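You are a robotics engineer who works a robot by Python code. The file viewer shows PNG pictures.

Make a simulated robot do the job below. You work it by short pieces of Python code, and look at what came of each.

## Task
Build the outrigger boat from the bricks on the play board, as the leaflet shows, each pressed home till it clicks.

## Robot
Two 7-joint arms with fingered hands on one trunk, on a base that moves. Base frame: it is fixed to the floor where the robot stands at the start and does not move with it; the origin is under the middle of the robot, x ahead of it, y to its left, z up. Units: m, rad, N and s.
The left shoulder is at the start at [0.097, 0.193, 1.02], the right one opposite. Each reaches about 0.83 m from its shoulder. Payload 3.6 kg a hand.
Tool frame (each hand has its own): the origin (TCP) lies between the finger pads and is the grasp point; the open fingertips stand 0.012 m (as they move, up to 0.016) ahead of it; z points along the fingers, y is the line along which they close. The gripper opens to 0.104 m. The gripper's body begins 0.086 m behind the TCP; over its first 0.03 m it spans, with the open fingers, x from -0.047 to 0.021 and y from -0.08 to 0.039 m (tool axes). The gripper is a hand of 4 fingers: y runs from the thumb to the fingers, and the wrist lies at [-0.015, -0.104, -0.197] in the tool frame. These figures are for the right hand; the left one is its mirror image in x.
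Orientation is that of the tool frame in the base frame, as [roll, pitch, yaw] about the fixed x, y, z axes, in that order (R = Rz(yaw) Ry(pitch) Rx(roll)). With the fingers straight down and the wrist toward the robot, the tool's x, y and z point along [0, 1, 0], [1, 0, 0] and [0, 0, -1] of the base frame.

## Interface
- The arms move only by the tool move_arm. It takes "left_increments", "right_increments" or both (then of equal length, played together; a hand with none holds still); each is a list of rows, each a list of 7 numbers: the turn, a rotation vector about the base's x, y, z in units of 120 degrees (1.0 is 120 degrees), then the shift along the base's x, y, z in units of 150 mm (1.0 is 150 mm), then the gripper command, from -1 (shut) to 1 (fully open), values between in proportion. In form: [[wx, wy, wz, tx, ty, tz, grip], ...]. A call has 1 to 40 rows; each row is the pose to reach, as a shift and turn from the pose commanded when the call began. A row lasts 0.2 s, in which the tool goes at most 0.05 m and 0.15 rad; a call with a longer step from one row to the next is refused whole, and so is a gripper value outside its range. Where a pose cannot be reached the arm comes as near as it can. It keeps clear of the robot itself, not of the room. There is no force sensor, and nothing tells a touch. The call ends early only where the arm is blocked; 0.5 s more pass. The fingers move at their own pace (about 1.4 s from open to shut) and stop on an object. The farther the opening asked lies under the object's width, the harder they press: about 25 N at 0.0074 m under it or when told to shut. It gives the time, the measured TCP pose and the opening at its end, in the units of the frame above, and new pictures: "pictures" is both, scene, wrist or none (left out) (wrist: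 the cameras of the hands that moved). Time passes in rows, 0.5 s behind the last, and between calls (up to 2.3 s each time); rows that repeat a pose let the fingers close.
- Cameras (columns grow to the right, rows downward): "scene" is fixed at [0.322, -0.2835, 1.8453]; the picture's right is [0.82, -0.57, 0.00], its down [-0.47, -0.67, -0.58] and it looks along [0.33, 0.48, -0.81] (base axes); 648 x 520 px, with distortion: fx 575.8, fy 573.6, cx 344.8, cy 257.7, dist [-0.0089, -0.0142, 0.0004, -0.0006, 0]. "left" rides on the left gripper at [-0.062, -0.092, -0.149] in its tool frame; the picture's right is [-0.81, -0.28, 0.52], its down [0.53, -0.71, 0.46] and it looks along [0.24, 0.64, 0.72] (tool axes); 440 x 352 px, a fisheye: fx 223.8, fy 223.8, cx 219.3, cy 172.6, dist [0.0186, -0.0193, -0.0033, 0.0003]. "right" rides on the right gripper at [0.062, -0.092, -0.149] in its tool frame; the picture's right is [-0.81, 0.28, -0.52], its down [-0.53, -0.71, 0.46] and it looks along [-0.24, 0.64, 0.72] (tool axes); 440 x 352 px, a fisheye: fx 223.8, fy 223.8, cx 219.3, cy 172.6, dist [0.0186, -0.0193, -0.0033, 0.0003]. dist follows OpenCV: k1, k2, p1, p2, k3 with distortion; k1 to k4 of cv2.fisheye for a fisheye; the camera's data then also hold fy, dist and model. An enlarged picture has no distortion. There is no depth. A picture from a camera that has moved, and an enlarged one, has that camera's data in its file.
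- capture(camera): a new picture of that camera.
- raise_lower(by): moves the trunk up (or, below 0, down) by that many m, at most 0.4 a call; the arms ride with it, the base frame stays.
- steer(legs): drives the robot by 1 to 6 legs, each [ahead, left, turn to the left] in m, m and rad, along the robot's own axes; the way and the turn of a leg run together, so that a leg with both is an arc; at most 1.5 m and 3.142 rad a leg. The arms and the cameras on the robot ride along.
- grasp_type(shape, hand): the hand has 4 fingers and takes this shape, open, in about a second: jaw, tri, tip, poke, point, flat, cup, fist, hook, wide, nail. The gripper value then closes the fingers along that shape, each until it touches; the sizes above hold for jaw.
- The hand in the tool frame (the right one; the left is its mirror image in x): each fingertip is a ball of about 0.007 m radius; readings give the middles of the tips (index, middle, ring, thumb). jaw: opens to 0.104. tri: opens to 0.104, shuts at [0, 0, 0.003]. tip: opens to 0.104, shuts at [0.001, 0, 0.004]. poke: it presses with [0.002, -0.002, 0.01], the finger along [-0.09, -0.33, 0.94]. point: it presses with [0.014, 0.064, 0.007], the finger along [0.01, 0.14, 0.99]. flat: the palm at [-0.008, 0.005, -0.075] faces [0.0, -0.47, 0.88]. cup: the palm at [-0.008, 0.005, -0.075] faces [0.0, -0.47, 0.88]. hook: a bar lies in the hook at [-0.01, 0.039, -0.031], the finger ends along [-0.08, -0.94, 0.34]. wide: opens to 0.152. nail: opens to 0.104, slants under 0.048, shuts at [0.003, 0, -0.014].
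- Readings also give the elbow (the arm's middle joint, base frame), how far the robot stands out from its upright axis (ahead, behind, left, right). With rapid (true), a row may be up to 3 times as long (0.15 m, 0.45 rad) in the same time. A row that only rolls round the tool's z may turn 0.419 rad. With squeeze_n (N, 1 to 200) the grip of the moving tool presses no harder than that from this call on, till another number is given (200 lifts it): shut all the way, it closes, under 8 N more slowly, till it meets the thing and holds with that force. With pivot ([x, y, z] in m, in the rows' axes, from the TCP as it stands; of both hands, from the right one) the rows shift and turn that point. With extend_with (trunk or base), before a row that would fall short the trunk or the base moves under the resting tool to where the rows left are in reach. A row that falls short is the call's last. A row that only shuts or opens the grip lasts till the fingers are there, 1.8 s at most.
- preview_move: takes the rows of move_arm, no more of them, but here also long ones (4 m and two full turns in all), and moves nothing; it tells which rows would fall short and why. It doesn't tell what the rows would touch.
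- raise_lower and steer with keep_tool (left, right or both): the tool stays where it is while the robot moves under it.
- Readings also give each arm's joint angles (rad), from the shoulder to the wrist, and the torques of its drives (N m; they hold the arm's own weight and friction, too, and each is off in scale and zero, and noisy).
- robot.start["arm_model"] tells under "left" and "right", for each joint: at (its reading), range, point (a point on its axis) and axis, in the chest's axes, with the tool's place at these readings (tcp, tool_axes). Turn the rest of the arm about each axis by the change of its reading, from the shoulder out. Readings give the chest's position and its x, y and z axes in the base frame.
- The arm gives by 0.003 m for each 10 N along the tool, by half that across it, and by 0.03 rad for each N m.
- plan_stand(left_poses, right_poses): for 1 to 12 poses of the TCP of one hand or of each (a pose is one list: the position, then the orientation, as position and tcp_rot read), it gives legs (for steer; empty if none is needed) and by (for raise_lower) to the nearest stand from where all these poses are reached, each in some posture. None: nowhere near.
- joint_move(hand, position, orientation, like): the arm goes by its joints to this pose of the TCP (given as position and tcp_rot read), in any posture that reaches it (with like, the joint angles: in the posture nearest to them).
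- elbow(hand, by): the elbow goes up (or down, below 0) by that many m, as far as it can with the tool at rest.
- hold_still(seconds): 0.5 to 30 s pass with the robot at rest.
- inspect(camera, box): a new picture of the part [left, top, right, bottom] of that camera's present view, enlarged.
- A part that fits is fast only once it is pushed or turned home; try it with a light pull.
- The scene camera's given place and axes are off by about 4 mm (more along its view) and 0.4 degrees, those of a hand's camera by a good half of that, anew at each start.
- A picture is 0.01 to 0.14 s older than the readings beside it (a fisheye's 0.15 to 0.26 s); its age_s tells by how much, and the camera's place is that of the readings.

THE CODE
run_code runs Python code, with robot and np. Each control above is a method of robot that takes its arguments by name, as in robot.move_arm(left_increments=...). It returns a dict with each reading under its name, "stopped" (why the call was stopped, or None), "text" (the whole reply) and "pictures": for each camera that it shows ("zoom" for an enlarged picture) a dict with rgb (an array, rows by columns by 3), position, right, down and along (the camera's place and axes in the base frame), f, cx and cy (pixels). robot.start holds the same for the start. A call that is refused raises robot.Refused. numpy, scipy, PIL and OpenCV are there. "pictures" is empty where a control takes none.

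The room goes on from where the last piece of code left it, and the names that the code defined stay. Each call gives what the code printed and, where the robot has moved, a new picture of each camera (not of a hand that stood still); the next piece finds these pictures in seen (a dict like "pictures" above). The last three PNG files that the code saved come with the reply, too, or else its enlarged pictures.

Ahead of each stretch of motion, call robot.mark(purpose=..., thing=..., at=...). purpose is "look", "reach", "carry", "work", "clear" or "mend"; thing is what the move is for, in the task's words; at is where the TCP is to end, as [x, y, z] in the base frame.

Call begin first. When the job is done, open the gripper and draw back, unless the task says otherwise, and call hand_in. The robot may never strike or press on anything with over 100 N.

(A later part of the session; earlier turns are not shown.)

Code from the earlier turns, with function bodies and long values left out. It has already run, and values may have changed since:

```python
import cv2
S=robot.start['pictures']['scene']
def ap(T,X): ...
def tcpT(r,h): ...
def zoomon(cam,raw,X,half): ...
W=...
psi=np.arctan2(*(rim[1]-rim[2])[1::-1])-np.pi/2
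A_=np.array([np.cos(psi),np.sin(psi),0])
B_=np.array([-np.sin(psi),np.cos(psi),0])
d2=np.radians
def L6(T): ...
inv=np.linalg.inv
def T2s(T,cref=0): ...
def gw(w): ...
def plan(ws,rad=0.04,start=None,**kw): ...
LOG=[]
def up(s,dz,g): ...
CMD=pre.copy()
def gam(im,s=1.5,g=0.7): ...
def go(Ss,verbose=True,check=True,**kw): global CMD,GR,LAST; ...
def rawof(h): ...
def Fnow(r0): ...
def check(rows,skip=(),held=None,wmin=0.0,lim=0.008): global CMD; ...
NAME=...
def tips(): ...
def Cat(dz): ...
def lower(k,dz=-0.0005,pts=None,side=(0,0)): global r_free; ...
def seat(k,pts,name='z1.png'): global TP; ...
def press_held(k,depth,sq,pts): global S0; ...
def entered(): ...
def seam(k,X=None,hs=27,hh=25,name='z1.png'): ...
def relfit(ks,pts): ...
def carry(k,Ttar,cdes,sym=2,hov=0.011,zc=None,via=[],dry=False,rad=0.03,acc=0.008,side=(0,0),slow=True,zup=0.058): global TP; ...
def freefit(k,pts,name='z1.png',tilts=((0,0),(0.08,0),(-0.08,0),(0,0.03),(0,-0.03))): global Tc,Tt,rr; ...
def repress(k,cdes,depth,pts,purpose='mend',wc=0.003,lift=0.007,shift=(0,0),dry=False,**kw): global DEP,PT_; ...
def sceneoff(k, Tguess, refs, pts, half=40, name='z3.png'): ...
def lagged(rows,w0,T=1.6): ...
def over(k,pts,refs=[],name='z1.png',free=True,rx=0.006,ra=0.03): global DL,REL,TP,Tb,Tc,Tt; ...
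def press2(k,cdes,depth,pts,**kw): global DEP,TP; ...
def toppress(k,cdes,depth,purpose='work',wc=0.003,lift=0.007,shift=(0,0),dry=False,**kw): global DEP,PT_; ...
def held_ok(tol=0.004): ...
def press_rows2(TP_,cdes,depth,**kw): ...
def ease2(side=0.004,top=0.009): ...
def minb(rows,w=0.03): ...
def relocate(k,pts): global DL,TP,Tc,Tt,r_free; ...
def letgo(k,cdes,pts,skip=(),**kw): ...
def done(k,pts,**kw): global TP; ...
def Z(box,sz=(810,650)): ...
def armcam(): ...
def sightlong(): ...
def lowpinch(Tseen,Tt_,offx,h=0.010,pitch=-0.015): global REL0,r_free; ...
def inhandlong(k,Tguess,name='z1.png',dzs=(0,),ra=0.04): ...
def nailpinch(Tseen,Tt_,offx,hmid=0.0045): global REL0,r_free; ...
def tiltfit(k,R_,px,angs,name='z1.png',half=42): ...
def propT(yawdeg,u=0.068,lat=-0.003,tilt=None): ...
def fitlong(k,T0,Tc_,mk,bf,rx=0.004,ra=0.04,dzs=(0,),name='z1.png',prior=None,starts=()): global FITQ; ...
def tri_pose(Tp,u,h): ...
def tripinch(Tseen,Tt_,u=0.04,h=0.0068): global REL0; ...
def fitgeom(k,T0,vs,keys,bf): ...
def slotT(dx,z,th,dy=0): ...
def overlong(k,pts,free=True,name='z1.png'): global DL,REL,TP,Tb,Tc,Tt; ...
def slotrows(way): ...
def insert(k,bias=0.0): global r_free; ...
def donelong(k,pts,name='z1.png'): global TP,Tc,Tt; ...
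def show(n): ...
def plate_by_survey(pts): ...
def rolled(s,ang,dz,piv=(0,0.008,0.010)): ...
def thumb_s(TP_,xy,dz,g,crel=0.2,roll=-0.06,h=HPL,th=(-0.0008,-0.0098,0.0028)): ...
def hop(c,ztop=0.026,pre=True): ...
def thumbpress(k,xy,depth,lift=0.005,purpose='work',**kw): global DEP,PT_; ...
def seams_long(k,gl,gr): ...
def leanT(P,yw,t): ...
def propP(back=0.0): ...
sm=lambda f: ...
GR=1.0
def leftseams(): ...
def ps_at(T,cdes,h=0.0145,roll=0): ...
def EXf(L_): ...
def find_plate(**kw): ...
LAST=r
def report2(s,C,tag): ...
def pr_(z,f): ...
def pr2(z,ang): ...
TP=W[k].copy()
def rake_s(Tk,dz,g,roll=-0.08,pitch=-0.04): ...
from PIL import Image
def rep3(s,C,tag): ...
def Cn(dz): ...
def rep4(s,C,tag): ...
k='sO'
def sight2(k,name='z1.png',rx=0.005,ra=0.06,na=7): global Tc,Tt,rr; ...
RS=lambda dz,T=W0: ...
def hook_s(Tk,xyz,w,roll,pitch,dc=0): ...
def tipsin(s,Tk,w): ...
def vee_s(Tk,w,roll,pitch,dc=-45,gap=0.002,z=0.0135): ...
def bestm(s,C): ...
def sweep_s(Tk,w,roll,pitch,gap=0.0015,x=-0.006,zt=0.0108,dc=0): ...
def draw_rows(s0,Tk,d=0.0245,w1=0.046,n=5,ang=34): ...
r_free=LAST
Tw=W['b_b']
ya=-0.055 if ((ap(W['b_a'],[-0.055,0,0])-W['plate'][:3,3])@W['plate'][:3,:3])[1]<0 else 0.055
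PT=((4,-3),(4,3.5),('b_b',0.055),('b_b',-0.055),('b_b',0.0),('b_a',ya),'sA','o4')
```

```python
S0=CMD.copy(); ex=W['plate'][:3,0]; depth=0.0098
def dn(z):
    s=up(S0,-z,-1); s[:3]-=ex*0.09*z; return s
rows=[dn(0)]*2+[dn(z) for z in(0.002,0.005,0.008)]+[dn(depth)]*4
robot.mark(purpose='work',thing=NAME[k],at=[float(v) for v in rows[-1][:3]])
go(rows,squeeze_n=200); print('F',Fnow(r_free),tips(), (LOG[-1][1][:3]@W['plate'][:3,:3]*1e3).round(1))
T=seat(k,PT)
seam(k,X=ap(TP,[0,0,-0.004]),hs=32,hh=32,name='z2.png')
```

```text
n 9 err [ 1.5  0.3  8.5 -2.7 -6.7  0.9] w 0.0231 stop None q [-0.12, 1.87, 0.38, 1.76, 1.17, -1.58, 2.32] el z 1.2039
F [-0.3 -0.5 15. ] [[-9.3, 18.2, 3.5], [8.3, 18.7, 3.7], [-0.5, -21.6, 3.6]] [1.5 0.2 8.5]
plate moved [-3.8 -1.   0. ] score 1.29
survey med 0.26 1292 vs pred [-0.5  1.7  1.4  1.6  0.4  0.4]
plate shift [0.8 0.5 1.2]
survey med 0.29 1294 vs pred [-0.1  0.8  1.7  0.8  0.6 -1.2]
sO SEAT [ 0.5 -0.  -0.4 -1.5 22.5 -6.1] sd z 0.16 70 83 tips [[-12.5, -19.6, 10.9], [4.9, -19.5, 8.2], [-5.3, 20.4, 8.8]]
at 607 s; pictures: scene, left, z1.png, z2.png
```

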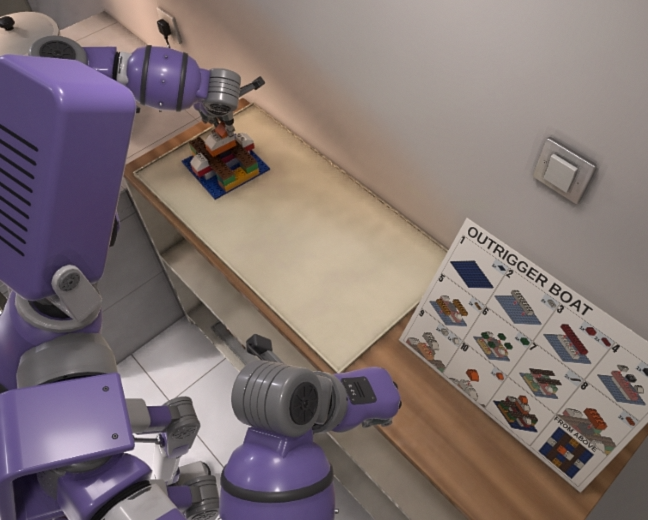

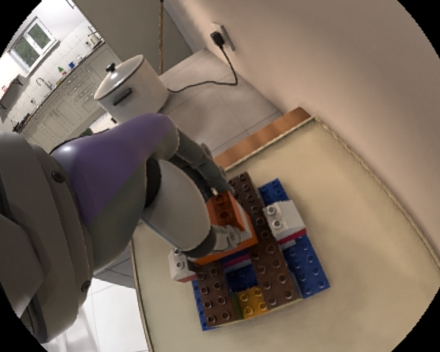

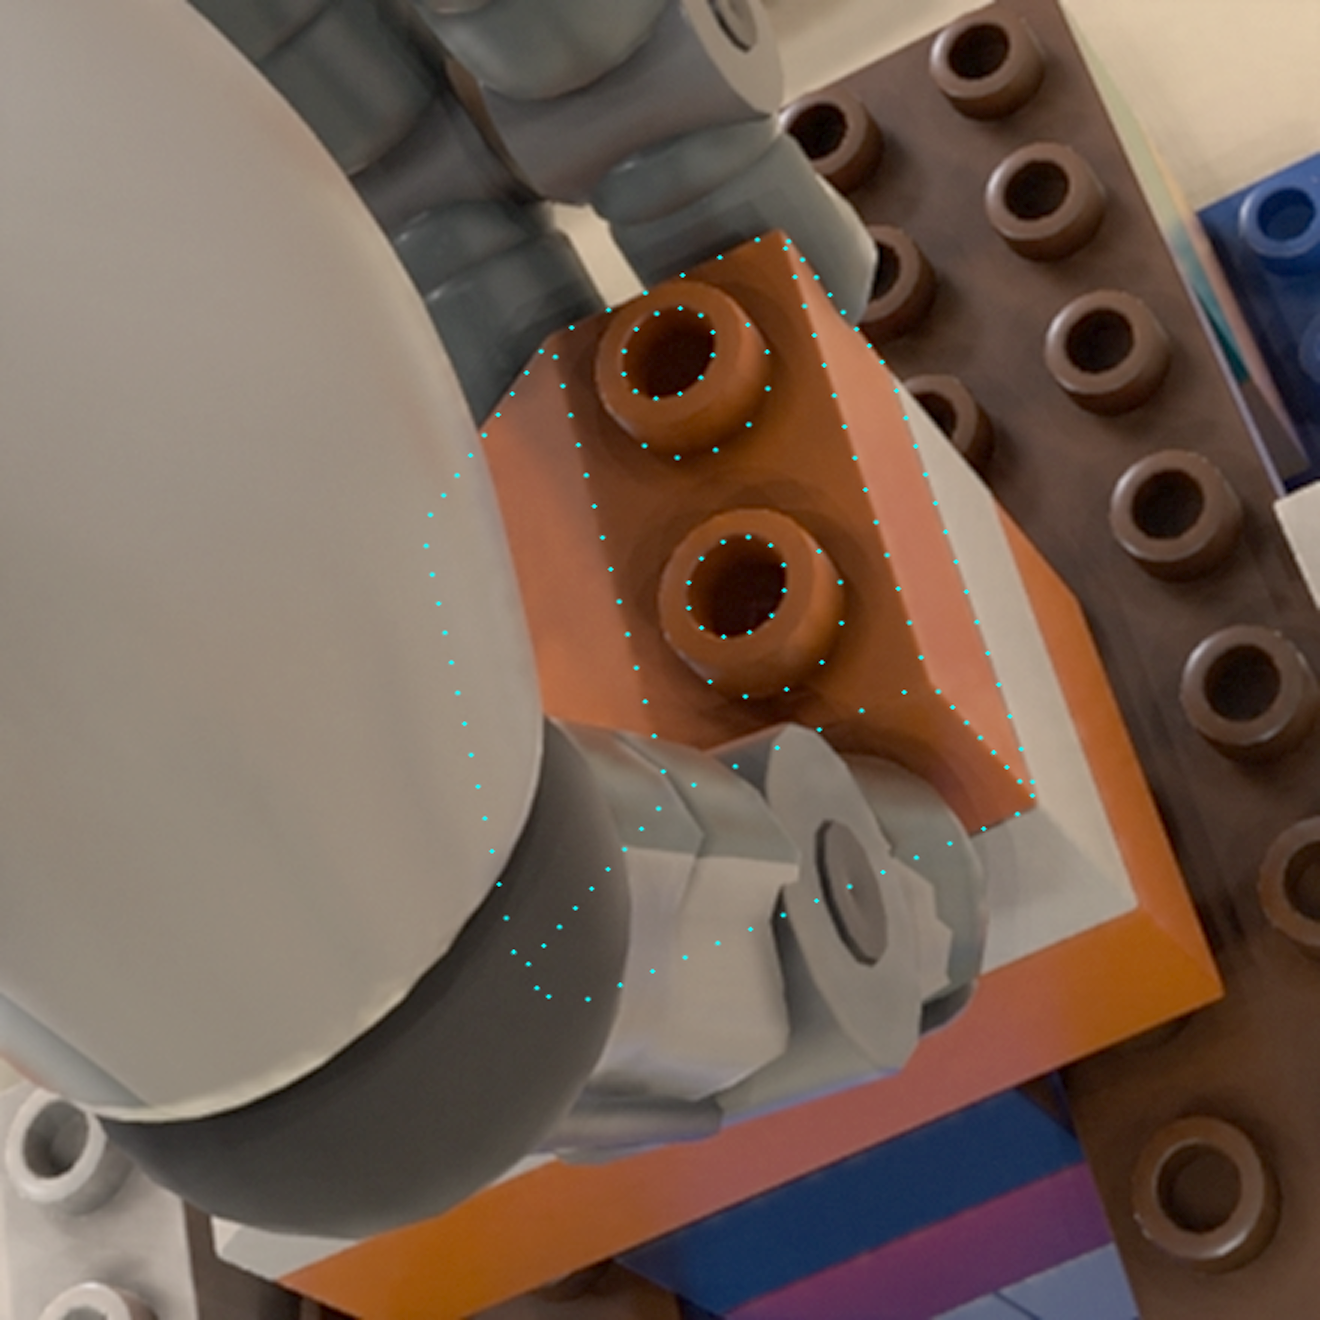

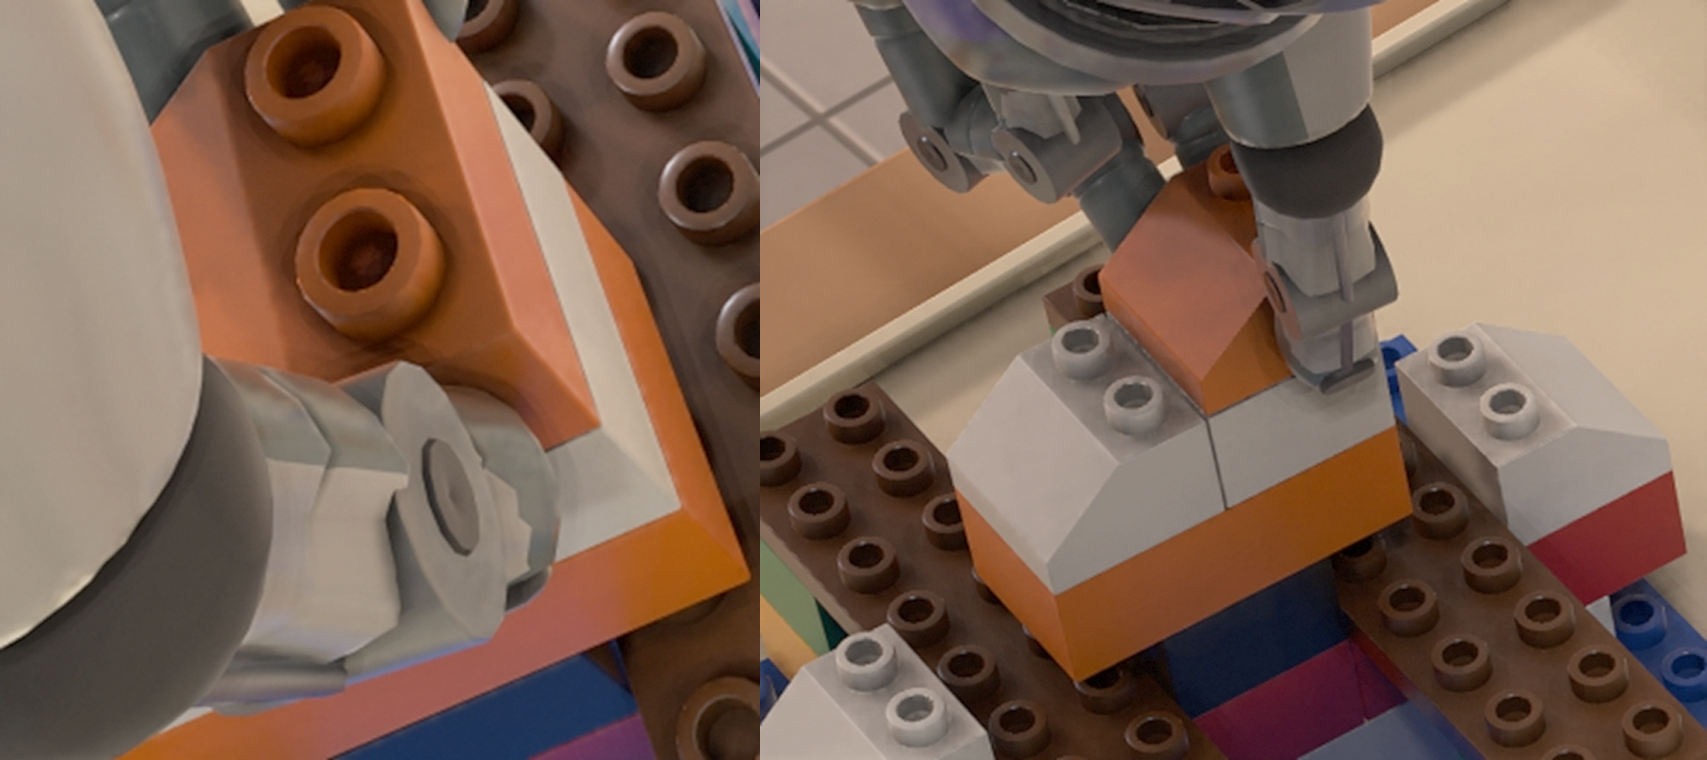

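```python
def lipzoom():
    p=zoomon('scene',S,ap(TP,[0.012,0.012,0.0]),14); return np.array(Image.fromarray(gam(p['rgb'])).resize((810,650),Image.LANCZOS))
L0=lipzoom()
def dn2(z):
    s=dn(depth+z); s[:3]-=ex*0.15*z; return s
rows=[dn2(0.002),dn2(0.0042),dn2(0.0042),dn2(0.0042),dn2(0.0042)]
go(rows); print('F',Fnow(r_free),tips(), (LOG[-1][1][:3]@W['plate'][:3,:3]*1e3).round(1))
T=seat(k,PT,name=None)
L1=lipzoom(); Image.fromarray(np.hstack([L0,L1])).save('a.png')
seam(k,X=ap(TP,[0,0,-0.004]),hs=32,hh=32,name='z2.png')
```

```text
n 5 err [  2.3  -1.3  11.6  -1.7 -10.7  -4.1] w 0.0232 stop None q [-0.12, 1.86, 0.38, 1.77, 1.16, -1.58, 2.33] el z 1.2012
F [ 1.4  1.  20.4] [[-9.3, 18.2, 3.5], [8.3, 18.7, 3.7], [0.3, -21.2, 3.2]] [ 2.2 -1.4 11.6]
plate moved [ 0.8  0.  -0. ] score 1.33
survey med 0.28 1283 vs pred [-0.4  1.4  1.2  2.2 -0.7 -2.2]
plate shift [ 0.6  0.1 -1. ]
survey med 0.32 1285 vs pred [-0.1  1.1  1.2  2.3  0.1 -1.7]
sO SEAT [ 0.6 -0.1 -0.7 -0.5  6.1 -5.7] sd z 0.16 71 83 tips [[-12.3, -19.4, 10.4], [5.1, -19.3, 7.9], [-4.2, 20.3, 8.7]]
at 608 s; pictures: scene, a.png, z2.png
```

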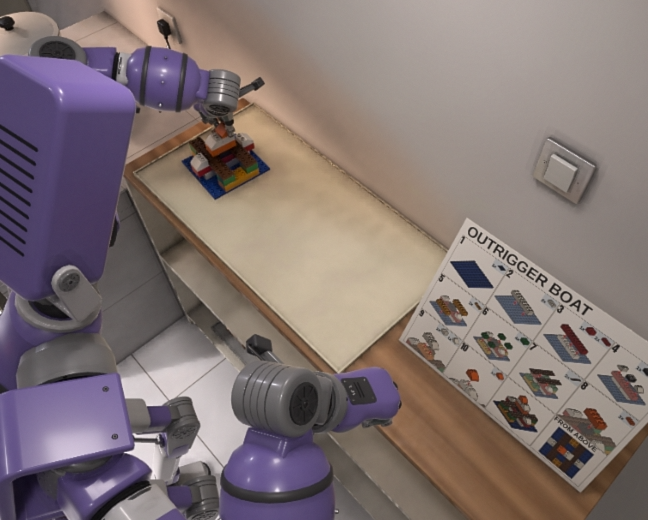

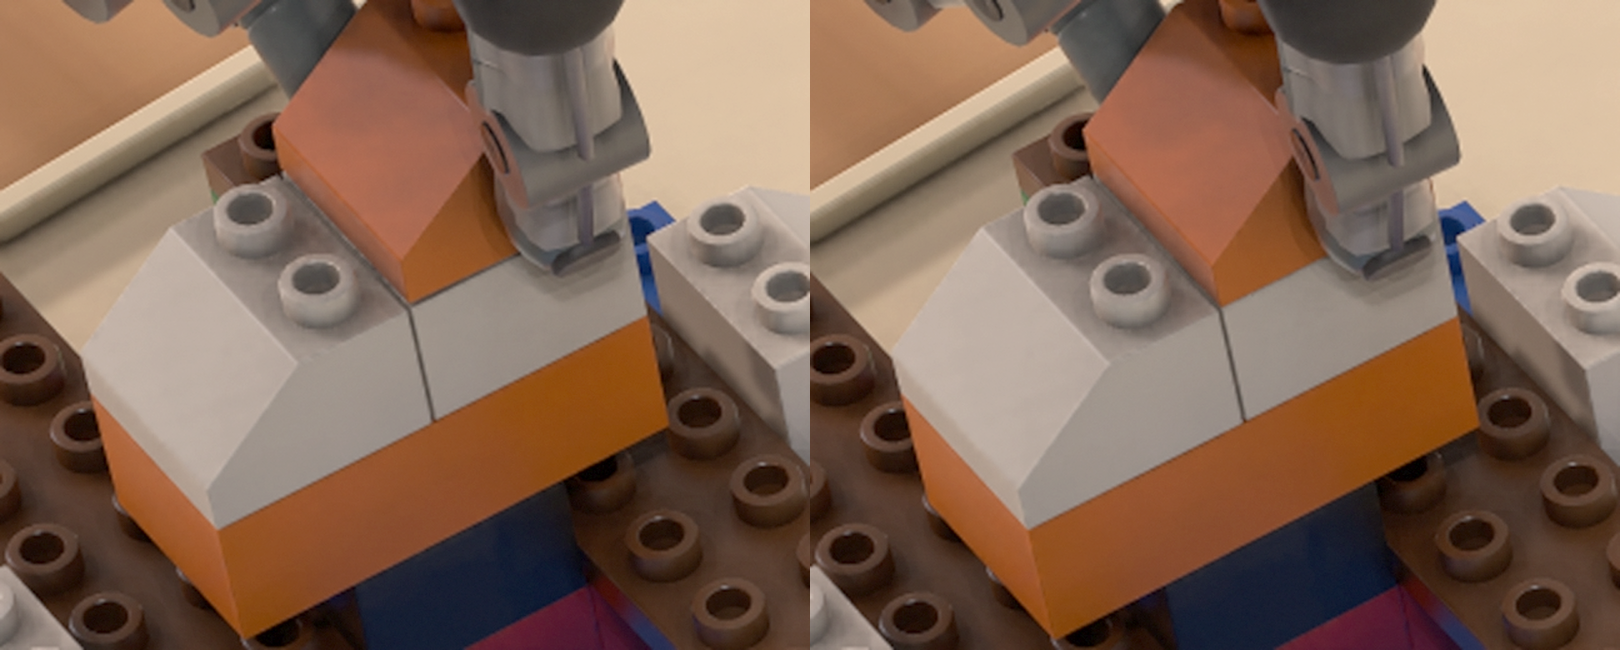

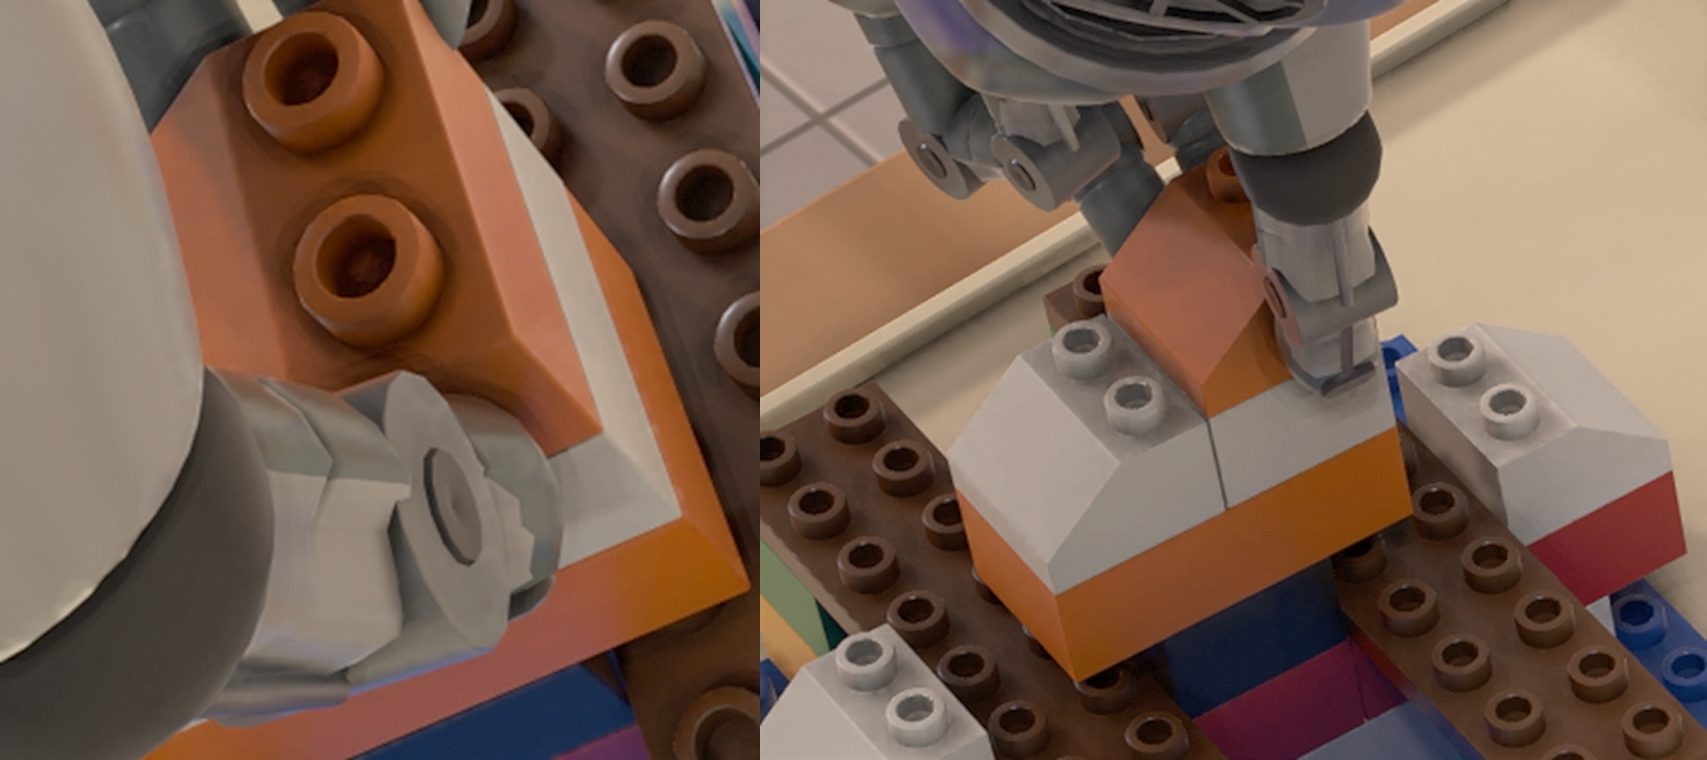

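```python
real=T2s(tcpT(LAST,'left'),CMD[3]); e=dn2(0.0065); n_=np.r_[real,-1]; n_[2]-=0.0022; n_[3:6]=CMD[3:6]; n_[:2]=S0[:2]*0.5+real[:2]*0.5
print((n_[:3]-CMD[:3])*1e3,(real[:3]-S0[:3])*1e3)
go([e,e]); print('F',Fnow(r_free),tips())
real=T2s(tcpT(LAST,'left'),CMD[3]); n_[2]=real[2]-0.0025; c0=np.r_[CMD,-1]; wo=gw(0.048)
rows=[c0+(n_-c0)*f for f in(0.35,0.72,1.0)]+[up(n_,0,wo)]+[up(n_,z,wo) for z in(0.003,0.008,0.016,0.027,0.036,0.040,0.040,0.040)]
print(check(np.array(rows[4:]),skip=[k]))
robot.mark(purpose='clear',thing=NAME[k],at=[float(v) for v in rows[-1][:3]])
go(rows); print(tips())
T=done(k,PT)
seam(k,X=ap(TP,[0,0,-0.01]),hs=36,hh=36,name='z2.png')
```

```text
[ 2.0839 -0.5723  9.3526] [ 0.3961 -1.3935 -2.4474]
n 2 err [  2.6  -1.2  13.6  -5.7 -14.7  -3.1] w 0.0232 stop None q [-0.12, 1.86, 0.38, 1.77, 1.15, -1.58, 2.33] el z 1.2007
F [ 2.6  1.  22.9] [[-9.3, 18.2, 3.5], [8.3, 18.7, 3.7], [0.3, -21.2, 3.2]]
(8, {}, 'every row is in reach')
n 12 err [-0.5  2.2  1.1 -1.7  2.3  0.9] w 0.048 stop None q [-0.01, 1.86, 0.39, 1.77, 1.19, -1.68, 2.25] el z 1.2089
[[-9.7, 30.9, 3.8], [9.1, 31.3, 4.1], [0.1, -33.1, 2.8]]
plate moved [ 1.8  1.8 -5. ] score 1.26
survey med 0.3 1450 vs pred [-0.8 -0.3  1.1  3.7  3.5  4.1]
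plate shift [-0.1 -1.6  6.4]
survey med 0.32 1454 vs pred [-0.1  0.6  0.3  1.3  0.4 -0.8]
sO FREE [ 0.6 -0.   0.2 12.6  9.  -8.5] 90 110 tips(plate axes) [[11.8, 32.0, 46.8], [-6.8, 31.9, 44.5], [4.0, -32.2, 45.8]]
at 612 s; pictures: scene, left, z1.png, z2.png
```

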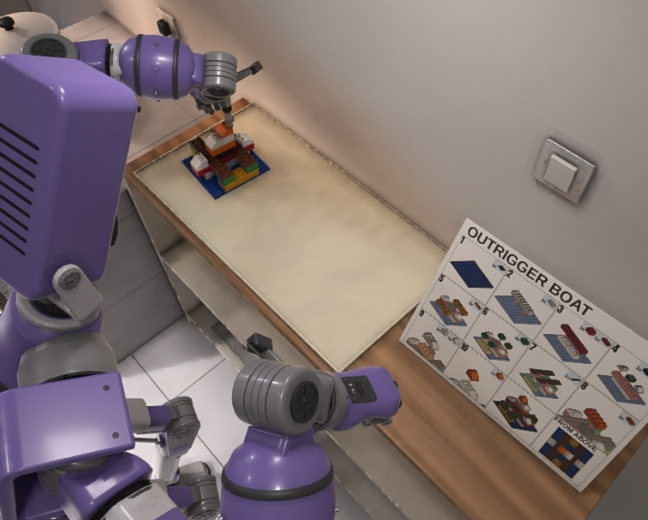

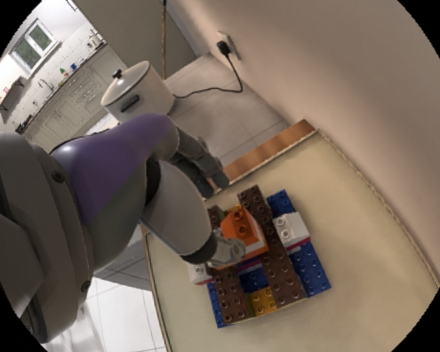

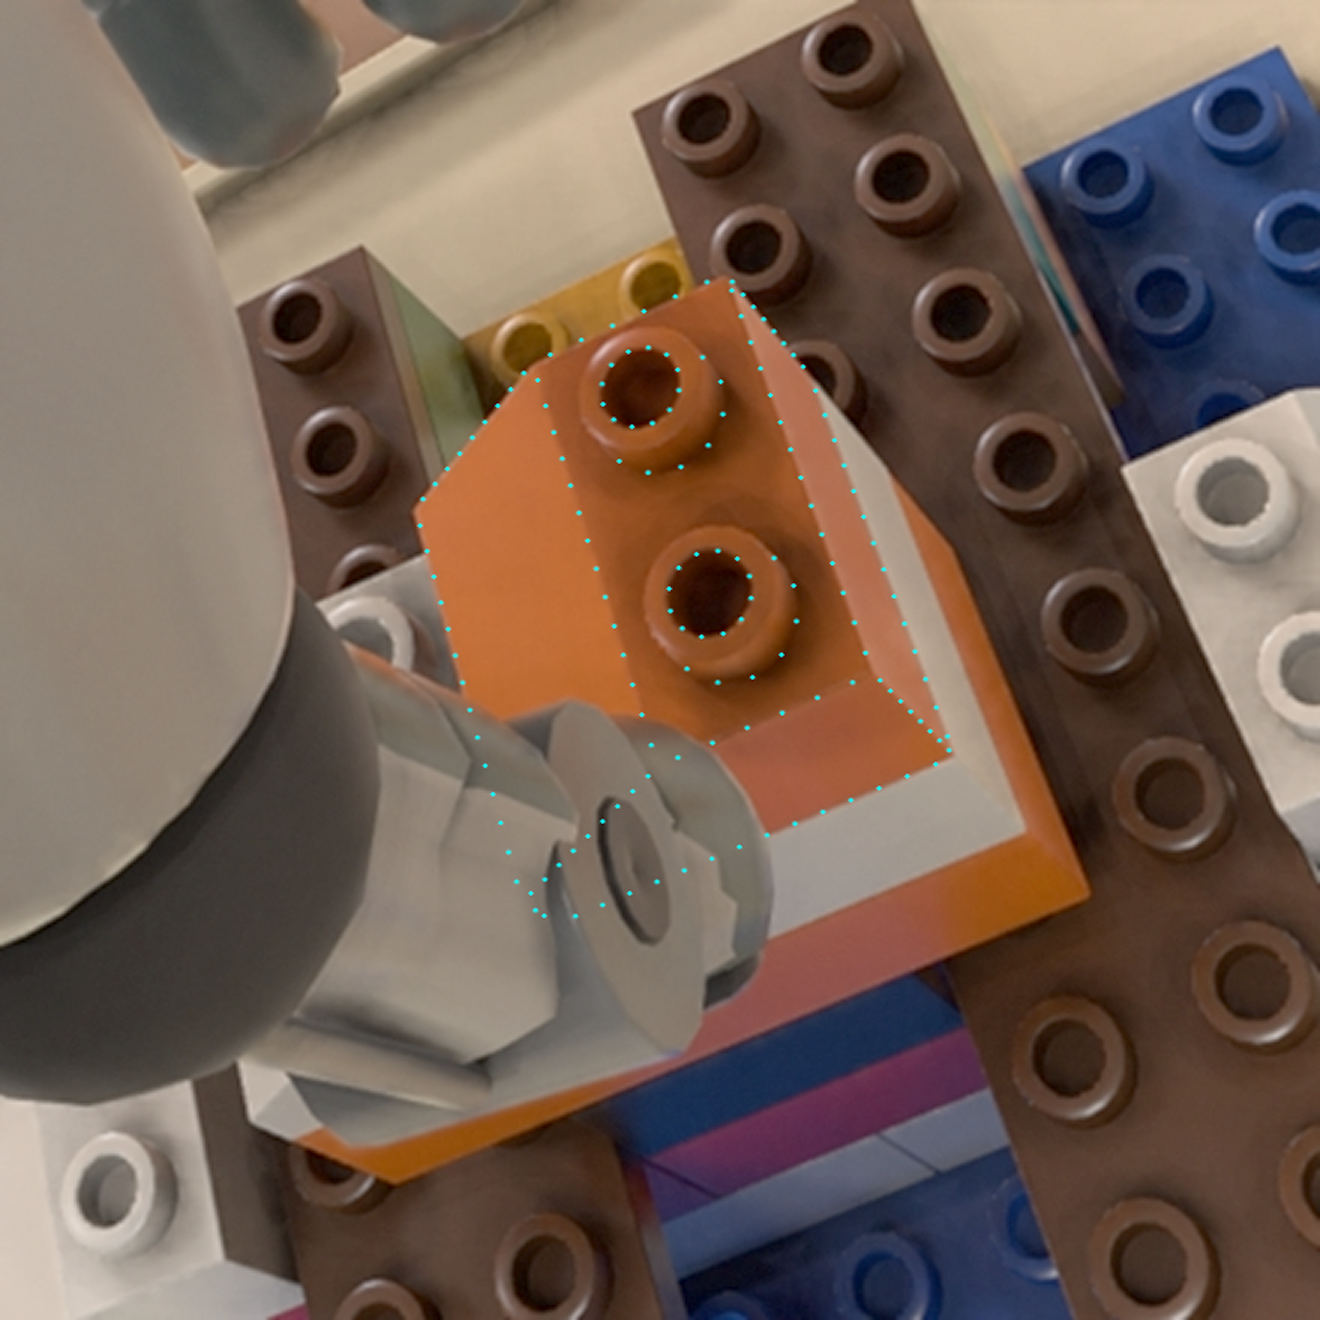

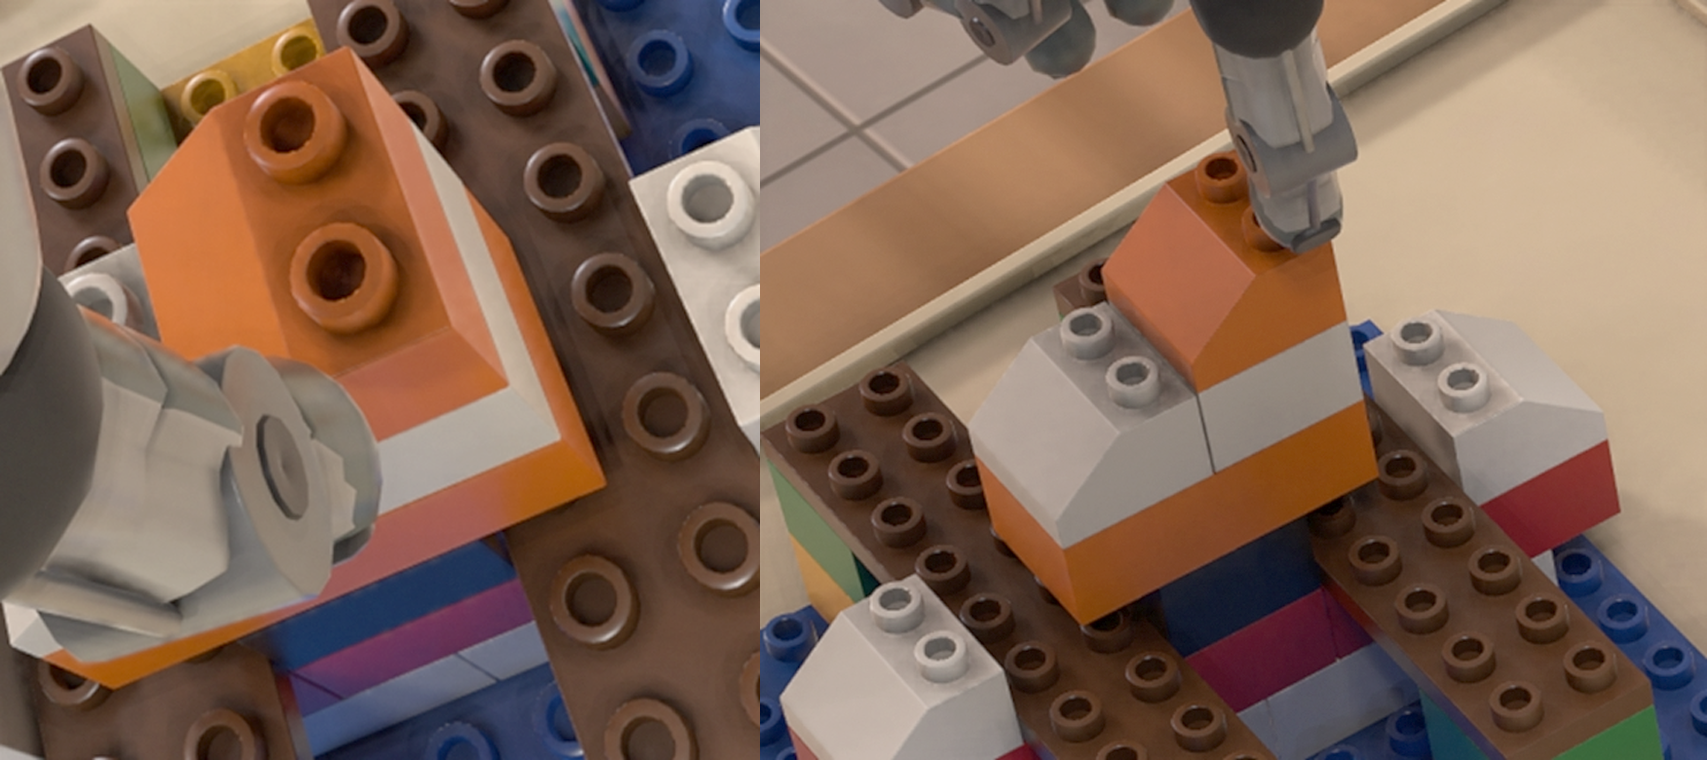

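```python
for kk in('o4','w2','sA','b_b'):
    try: freefit(kk,PT,name=None,tilts=((0,0),))
    except Exception as e: print(kk,e)
def zs(X,h,sz=(810,650)):
    p=zoomon('scene',S,X,h); return np.array(Image.fromarray(gam(p['rgb'])).resize(sz,Image.LANCZOS))
Pp=lambda x,y,z: ap(W['plate'],[x,y,z])
Image.fromarray(np.vstack([np.hstack([zs(Pp(-0.005,-0.016,0.04),16),zs(Pp(-0.065,-0.01,0.035),18)]),np.hstack([zs(Pp(-0.03,-0.075,0.025),20),zs(Pp(0.04,-0.07,0.025),20)])])).save('a.png')
Image.fromarray(np.hstack([zs(Pp(-0.045,0.06,0.03),18),zs(Pp(0.06,-0.016,0.04),18)])).save('b.png')
p=robot.inspect(camera='scene',box=[168,112,285,206]); Image.fromarray(gam(p['pictures']['zoom']['rgb'])).resize((1166,936),Image.LANCZOS).save('c.png')
```

```text
survey med 0.33 1456 vs pred [-0.1  0.6  0.3  1.3  0.4 -0.8]
o4 FREE [ 0.2  0.2 -0.9 -1.7  6.6 -5. ] 63 68 tips(plate axes) [[27.8, 32.0, 85.2], [9.2, 31.9, 82.9], [20.0, -32.2, 84.2]]
survey med 0.33 1456 vs pred [-0.1  0.6  0.3  1.3  0.3 -0.8]
w2 FREE [ 0.6 -0.4  0.4 -1.6  5.8 -8.4] 49 57 tips(plate axes) [[11.8, 32.0, 66.0], [-6.8, 31.9, 63.7], [4.1, -32.2, 65.0]]
survey med 0.33 1455 vs pred [-0.1  0.6  0.3  1.3  0.3 -0.8]
sA FREE [-0.1 -0.6  1.9  7.3  0.1 -2.9] 117 122 tips(plate axes) [[-36.2, 32.0, 104.4], [-54.8, 31.9, 102.1], [-43.9, -32.2, 103.4]]
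survey med 0.33 1455 vs pred [-0.1  0.6  0.3  1.3  0.3 -0.8]
b_b FREE [ 0.1 -0.1  0.1 -0.5 -6.5  0.8] 746 968 tips(plate axes) [[-4.2, 32.0, 104.4], [-22.8, 31.9, 102.1], [-11.9, -32.2, 103.4]]
at 612 s; pictures: a.png, b.png, c.png
```

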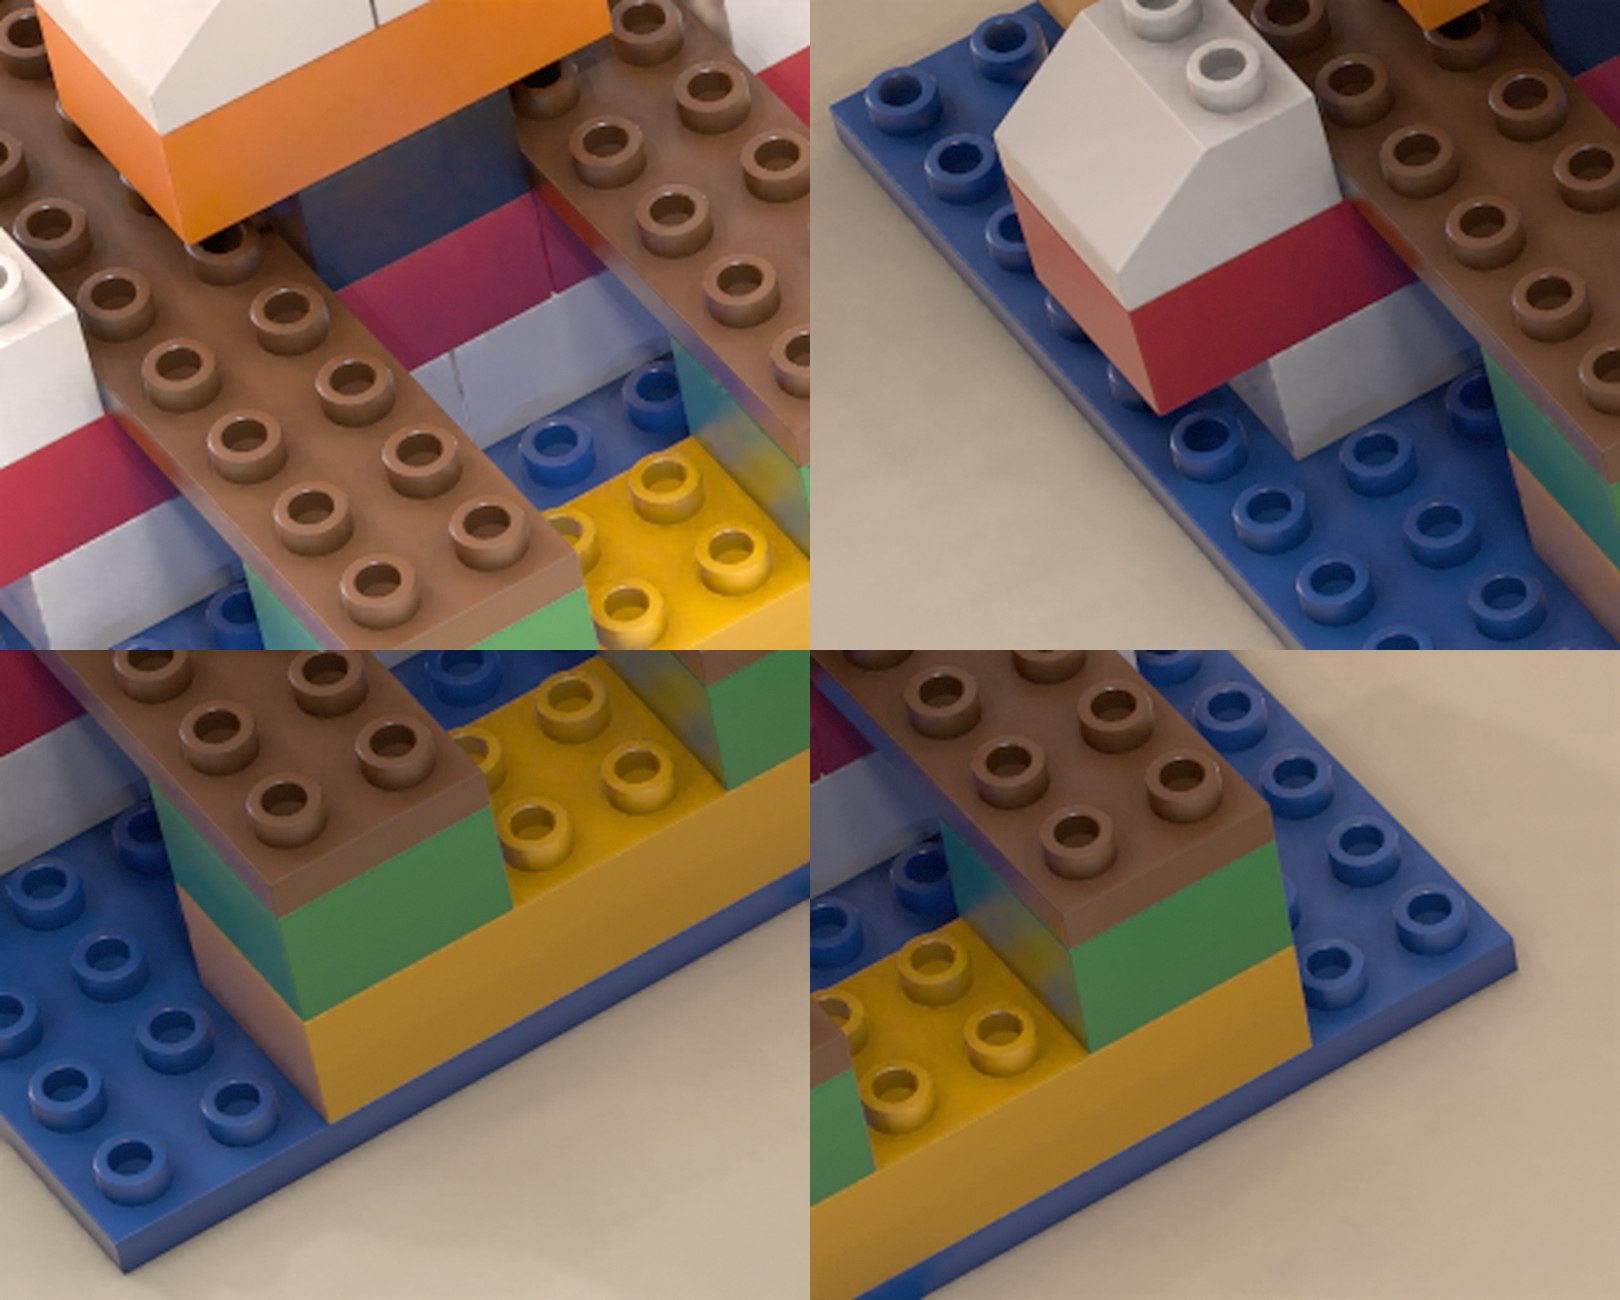

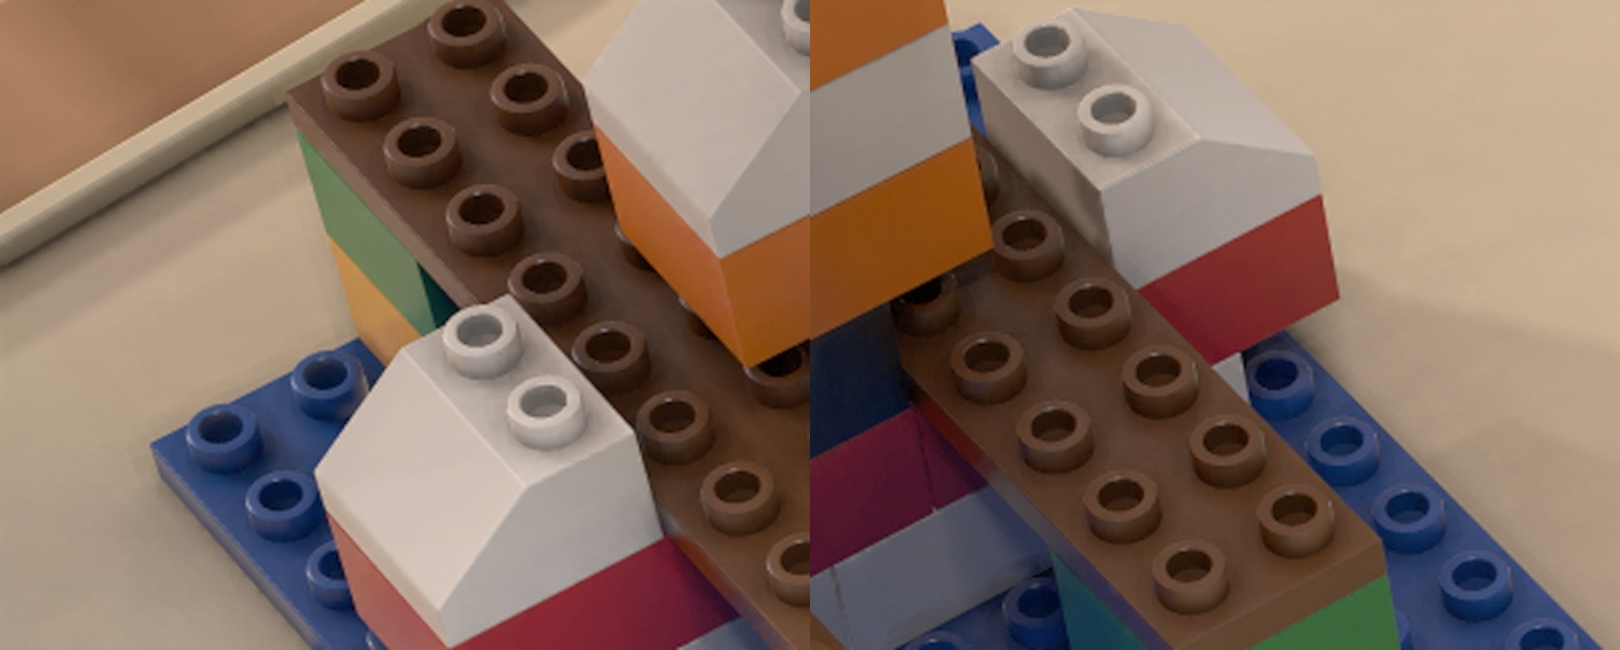

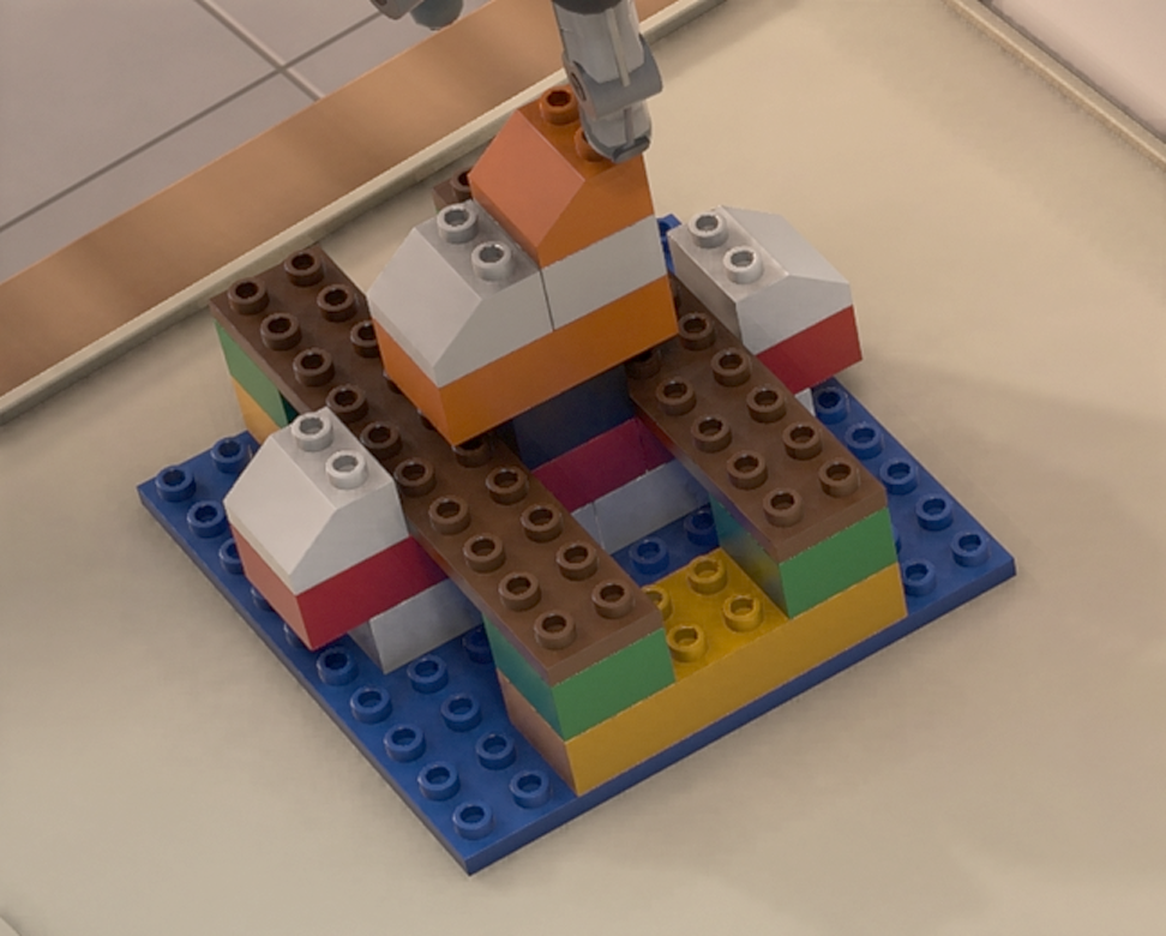

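```python
L2=lipzoom()
def shift(A,Bm,box):
    x0,y0,x1,y1=box; a=cv2.cvtColor(A,cv2.COLOR_RGB2GRAY).astype(np.float32); b=cv2.cvtColor(Bm,cv2.COLOR_RGB2GRAY).astype(np.float32)
    a=cv2.GaussianBlur(a,(0,0),1.5); b=cv2.GaussianBlur(b,(0,0),1.5)
    r=cv2.matchTemplate(b[max(0,y0-25):y1+25,max(0,x0-25):x1+25],a[y0:y1,x0:x1],cv2.TM_CCOEFF_NORMED); j,i=np.unravel_index(r.argmax(),r.shape)
    f=lambda m,c,p:(m-p)/(2*(m-2*c+p))
    return np.round([i+f(r[j,i-1],r[j,i],r[j,i+1])-min(25,x0),j+f(r[j-1,i],r[j,i],r[j+1,i])-min(25,y0)],2),round(float(r.max()),3)
for A,nm in((L0,'15N'),(L1,'20N')):
    print(nm,'sB studs',shift(A,L2,(205,185,360,335)),'sB lip/o4',shift(A,L2,(110,440,300,600)),'b_b',shift(A,L2,(620,470,780,610)),'sA',shift(A,L2,(675,195,780,300)))
print('px per mm ~',(np.hypot(648-432,316-420))/32)
X=Pp(-0.008,-0.016,0.0448)
a=zs(X,7); p=zoomon('left',rawof('left'),Pp(0,-0.016,0.04),18); b=np.array(Image.fromarray(gam(p['rgb'])).resize((650,650),Image.LANCZOS))
Image.fromarray(np.hstack([a,b])).save('a.png')
```

```text
15N sB studs (array([-19.51,   9.32]), 0.979) sB lip/o4 (array([-19.34,  10.01]), 0.999) b_b (array([-19.32,   9.66]), 0.99) sA (array([-19.33,   9.79]), 0.99)
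20N sB studs (array([-20.48,   9.19]), 0.979) sB lip/o4 (array([-19.65,   9.59]), 0.999) b_b (array([-19.29,   9.5 ]), 0.988) sA (array([-19.36,   9.67]), 0.99)
px per mm ~ 7.4916620318858484
at 612 s; pictures: a.png
```

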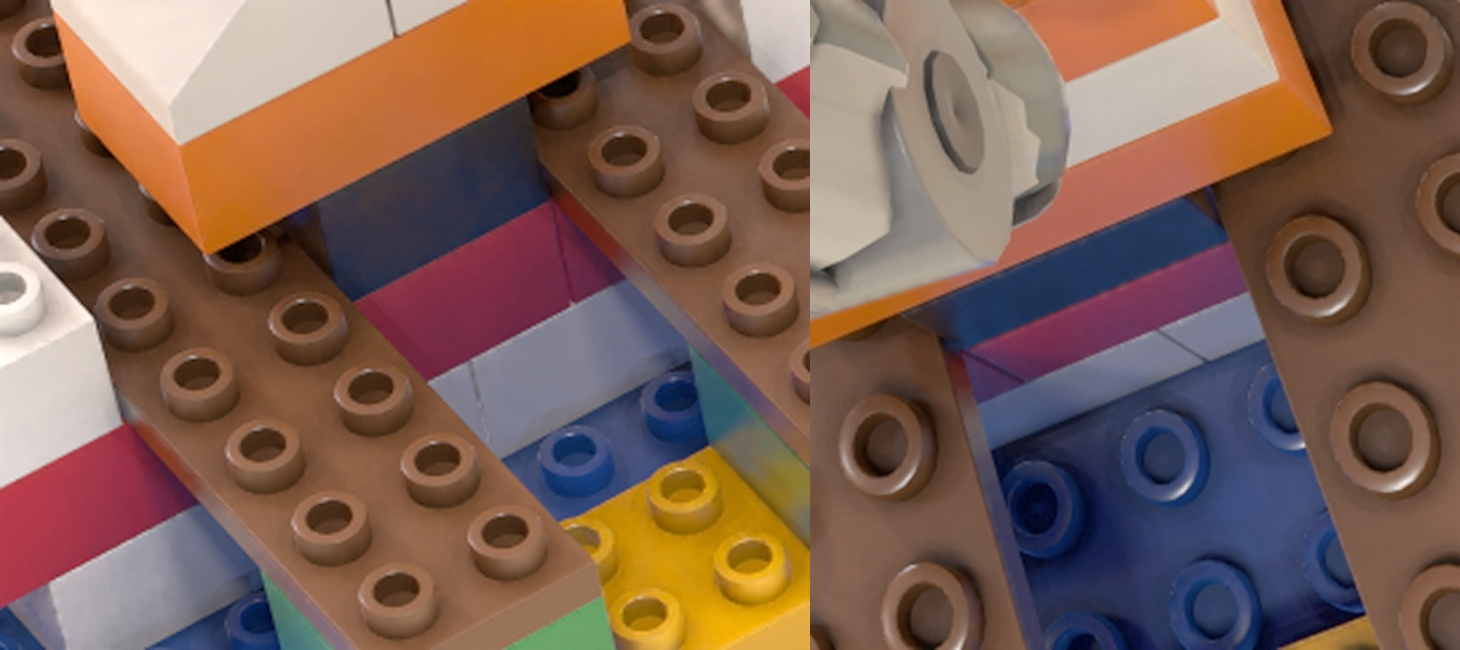

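```python
def insp(cam,box,sz):
    return np.array(Image.fromarray(gam(robot.inspect(camera=cam,box=box)['pictures']['zoom']['rgb'])).resize(sz,Image.LANCZOS))
Image.fromarray(np.vstack([np.hstack([insp('scene',[425,235,545,331],(810,650)),insp('scene',[520,290,640,386],(810,650))]),np.hstack([insp('scene',[455,310,575,406],(810,650)),insp('scene',[485,380,620,488],(810,650))])])).save('a.png')
a=up(CMD,0.03,1.0); e=np.r_[CMD[:3]-0.13*A_-0.03*B_+[0,0,0.085],psi+d2(40),0,0,1.0]
rows=plan([a,e],0.04); rows[:,6]=np.minimum(1,GR+0.25*np.arange(1,len(rows)+1)); print(check(rows,lim=0.03))
```

```text
(12, {}, 'every row is in reach')
at 612 s; pictures: scene, a.png
```

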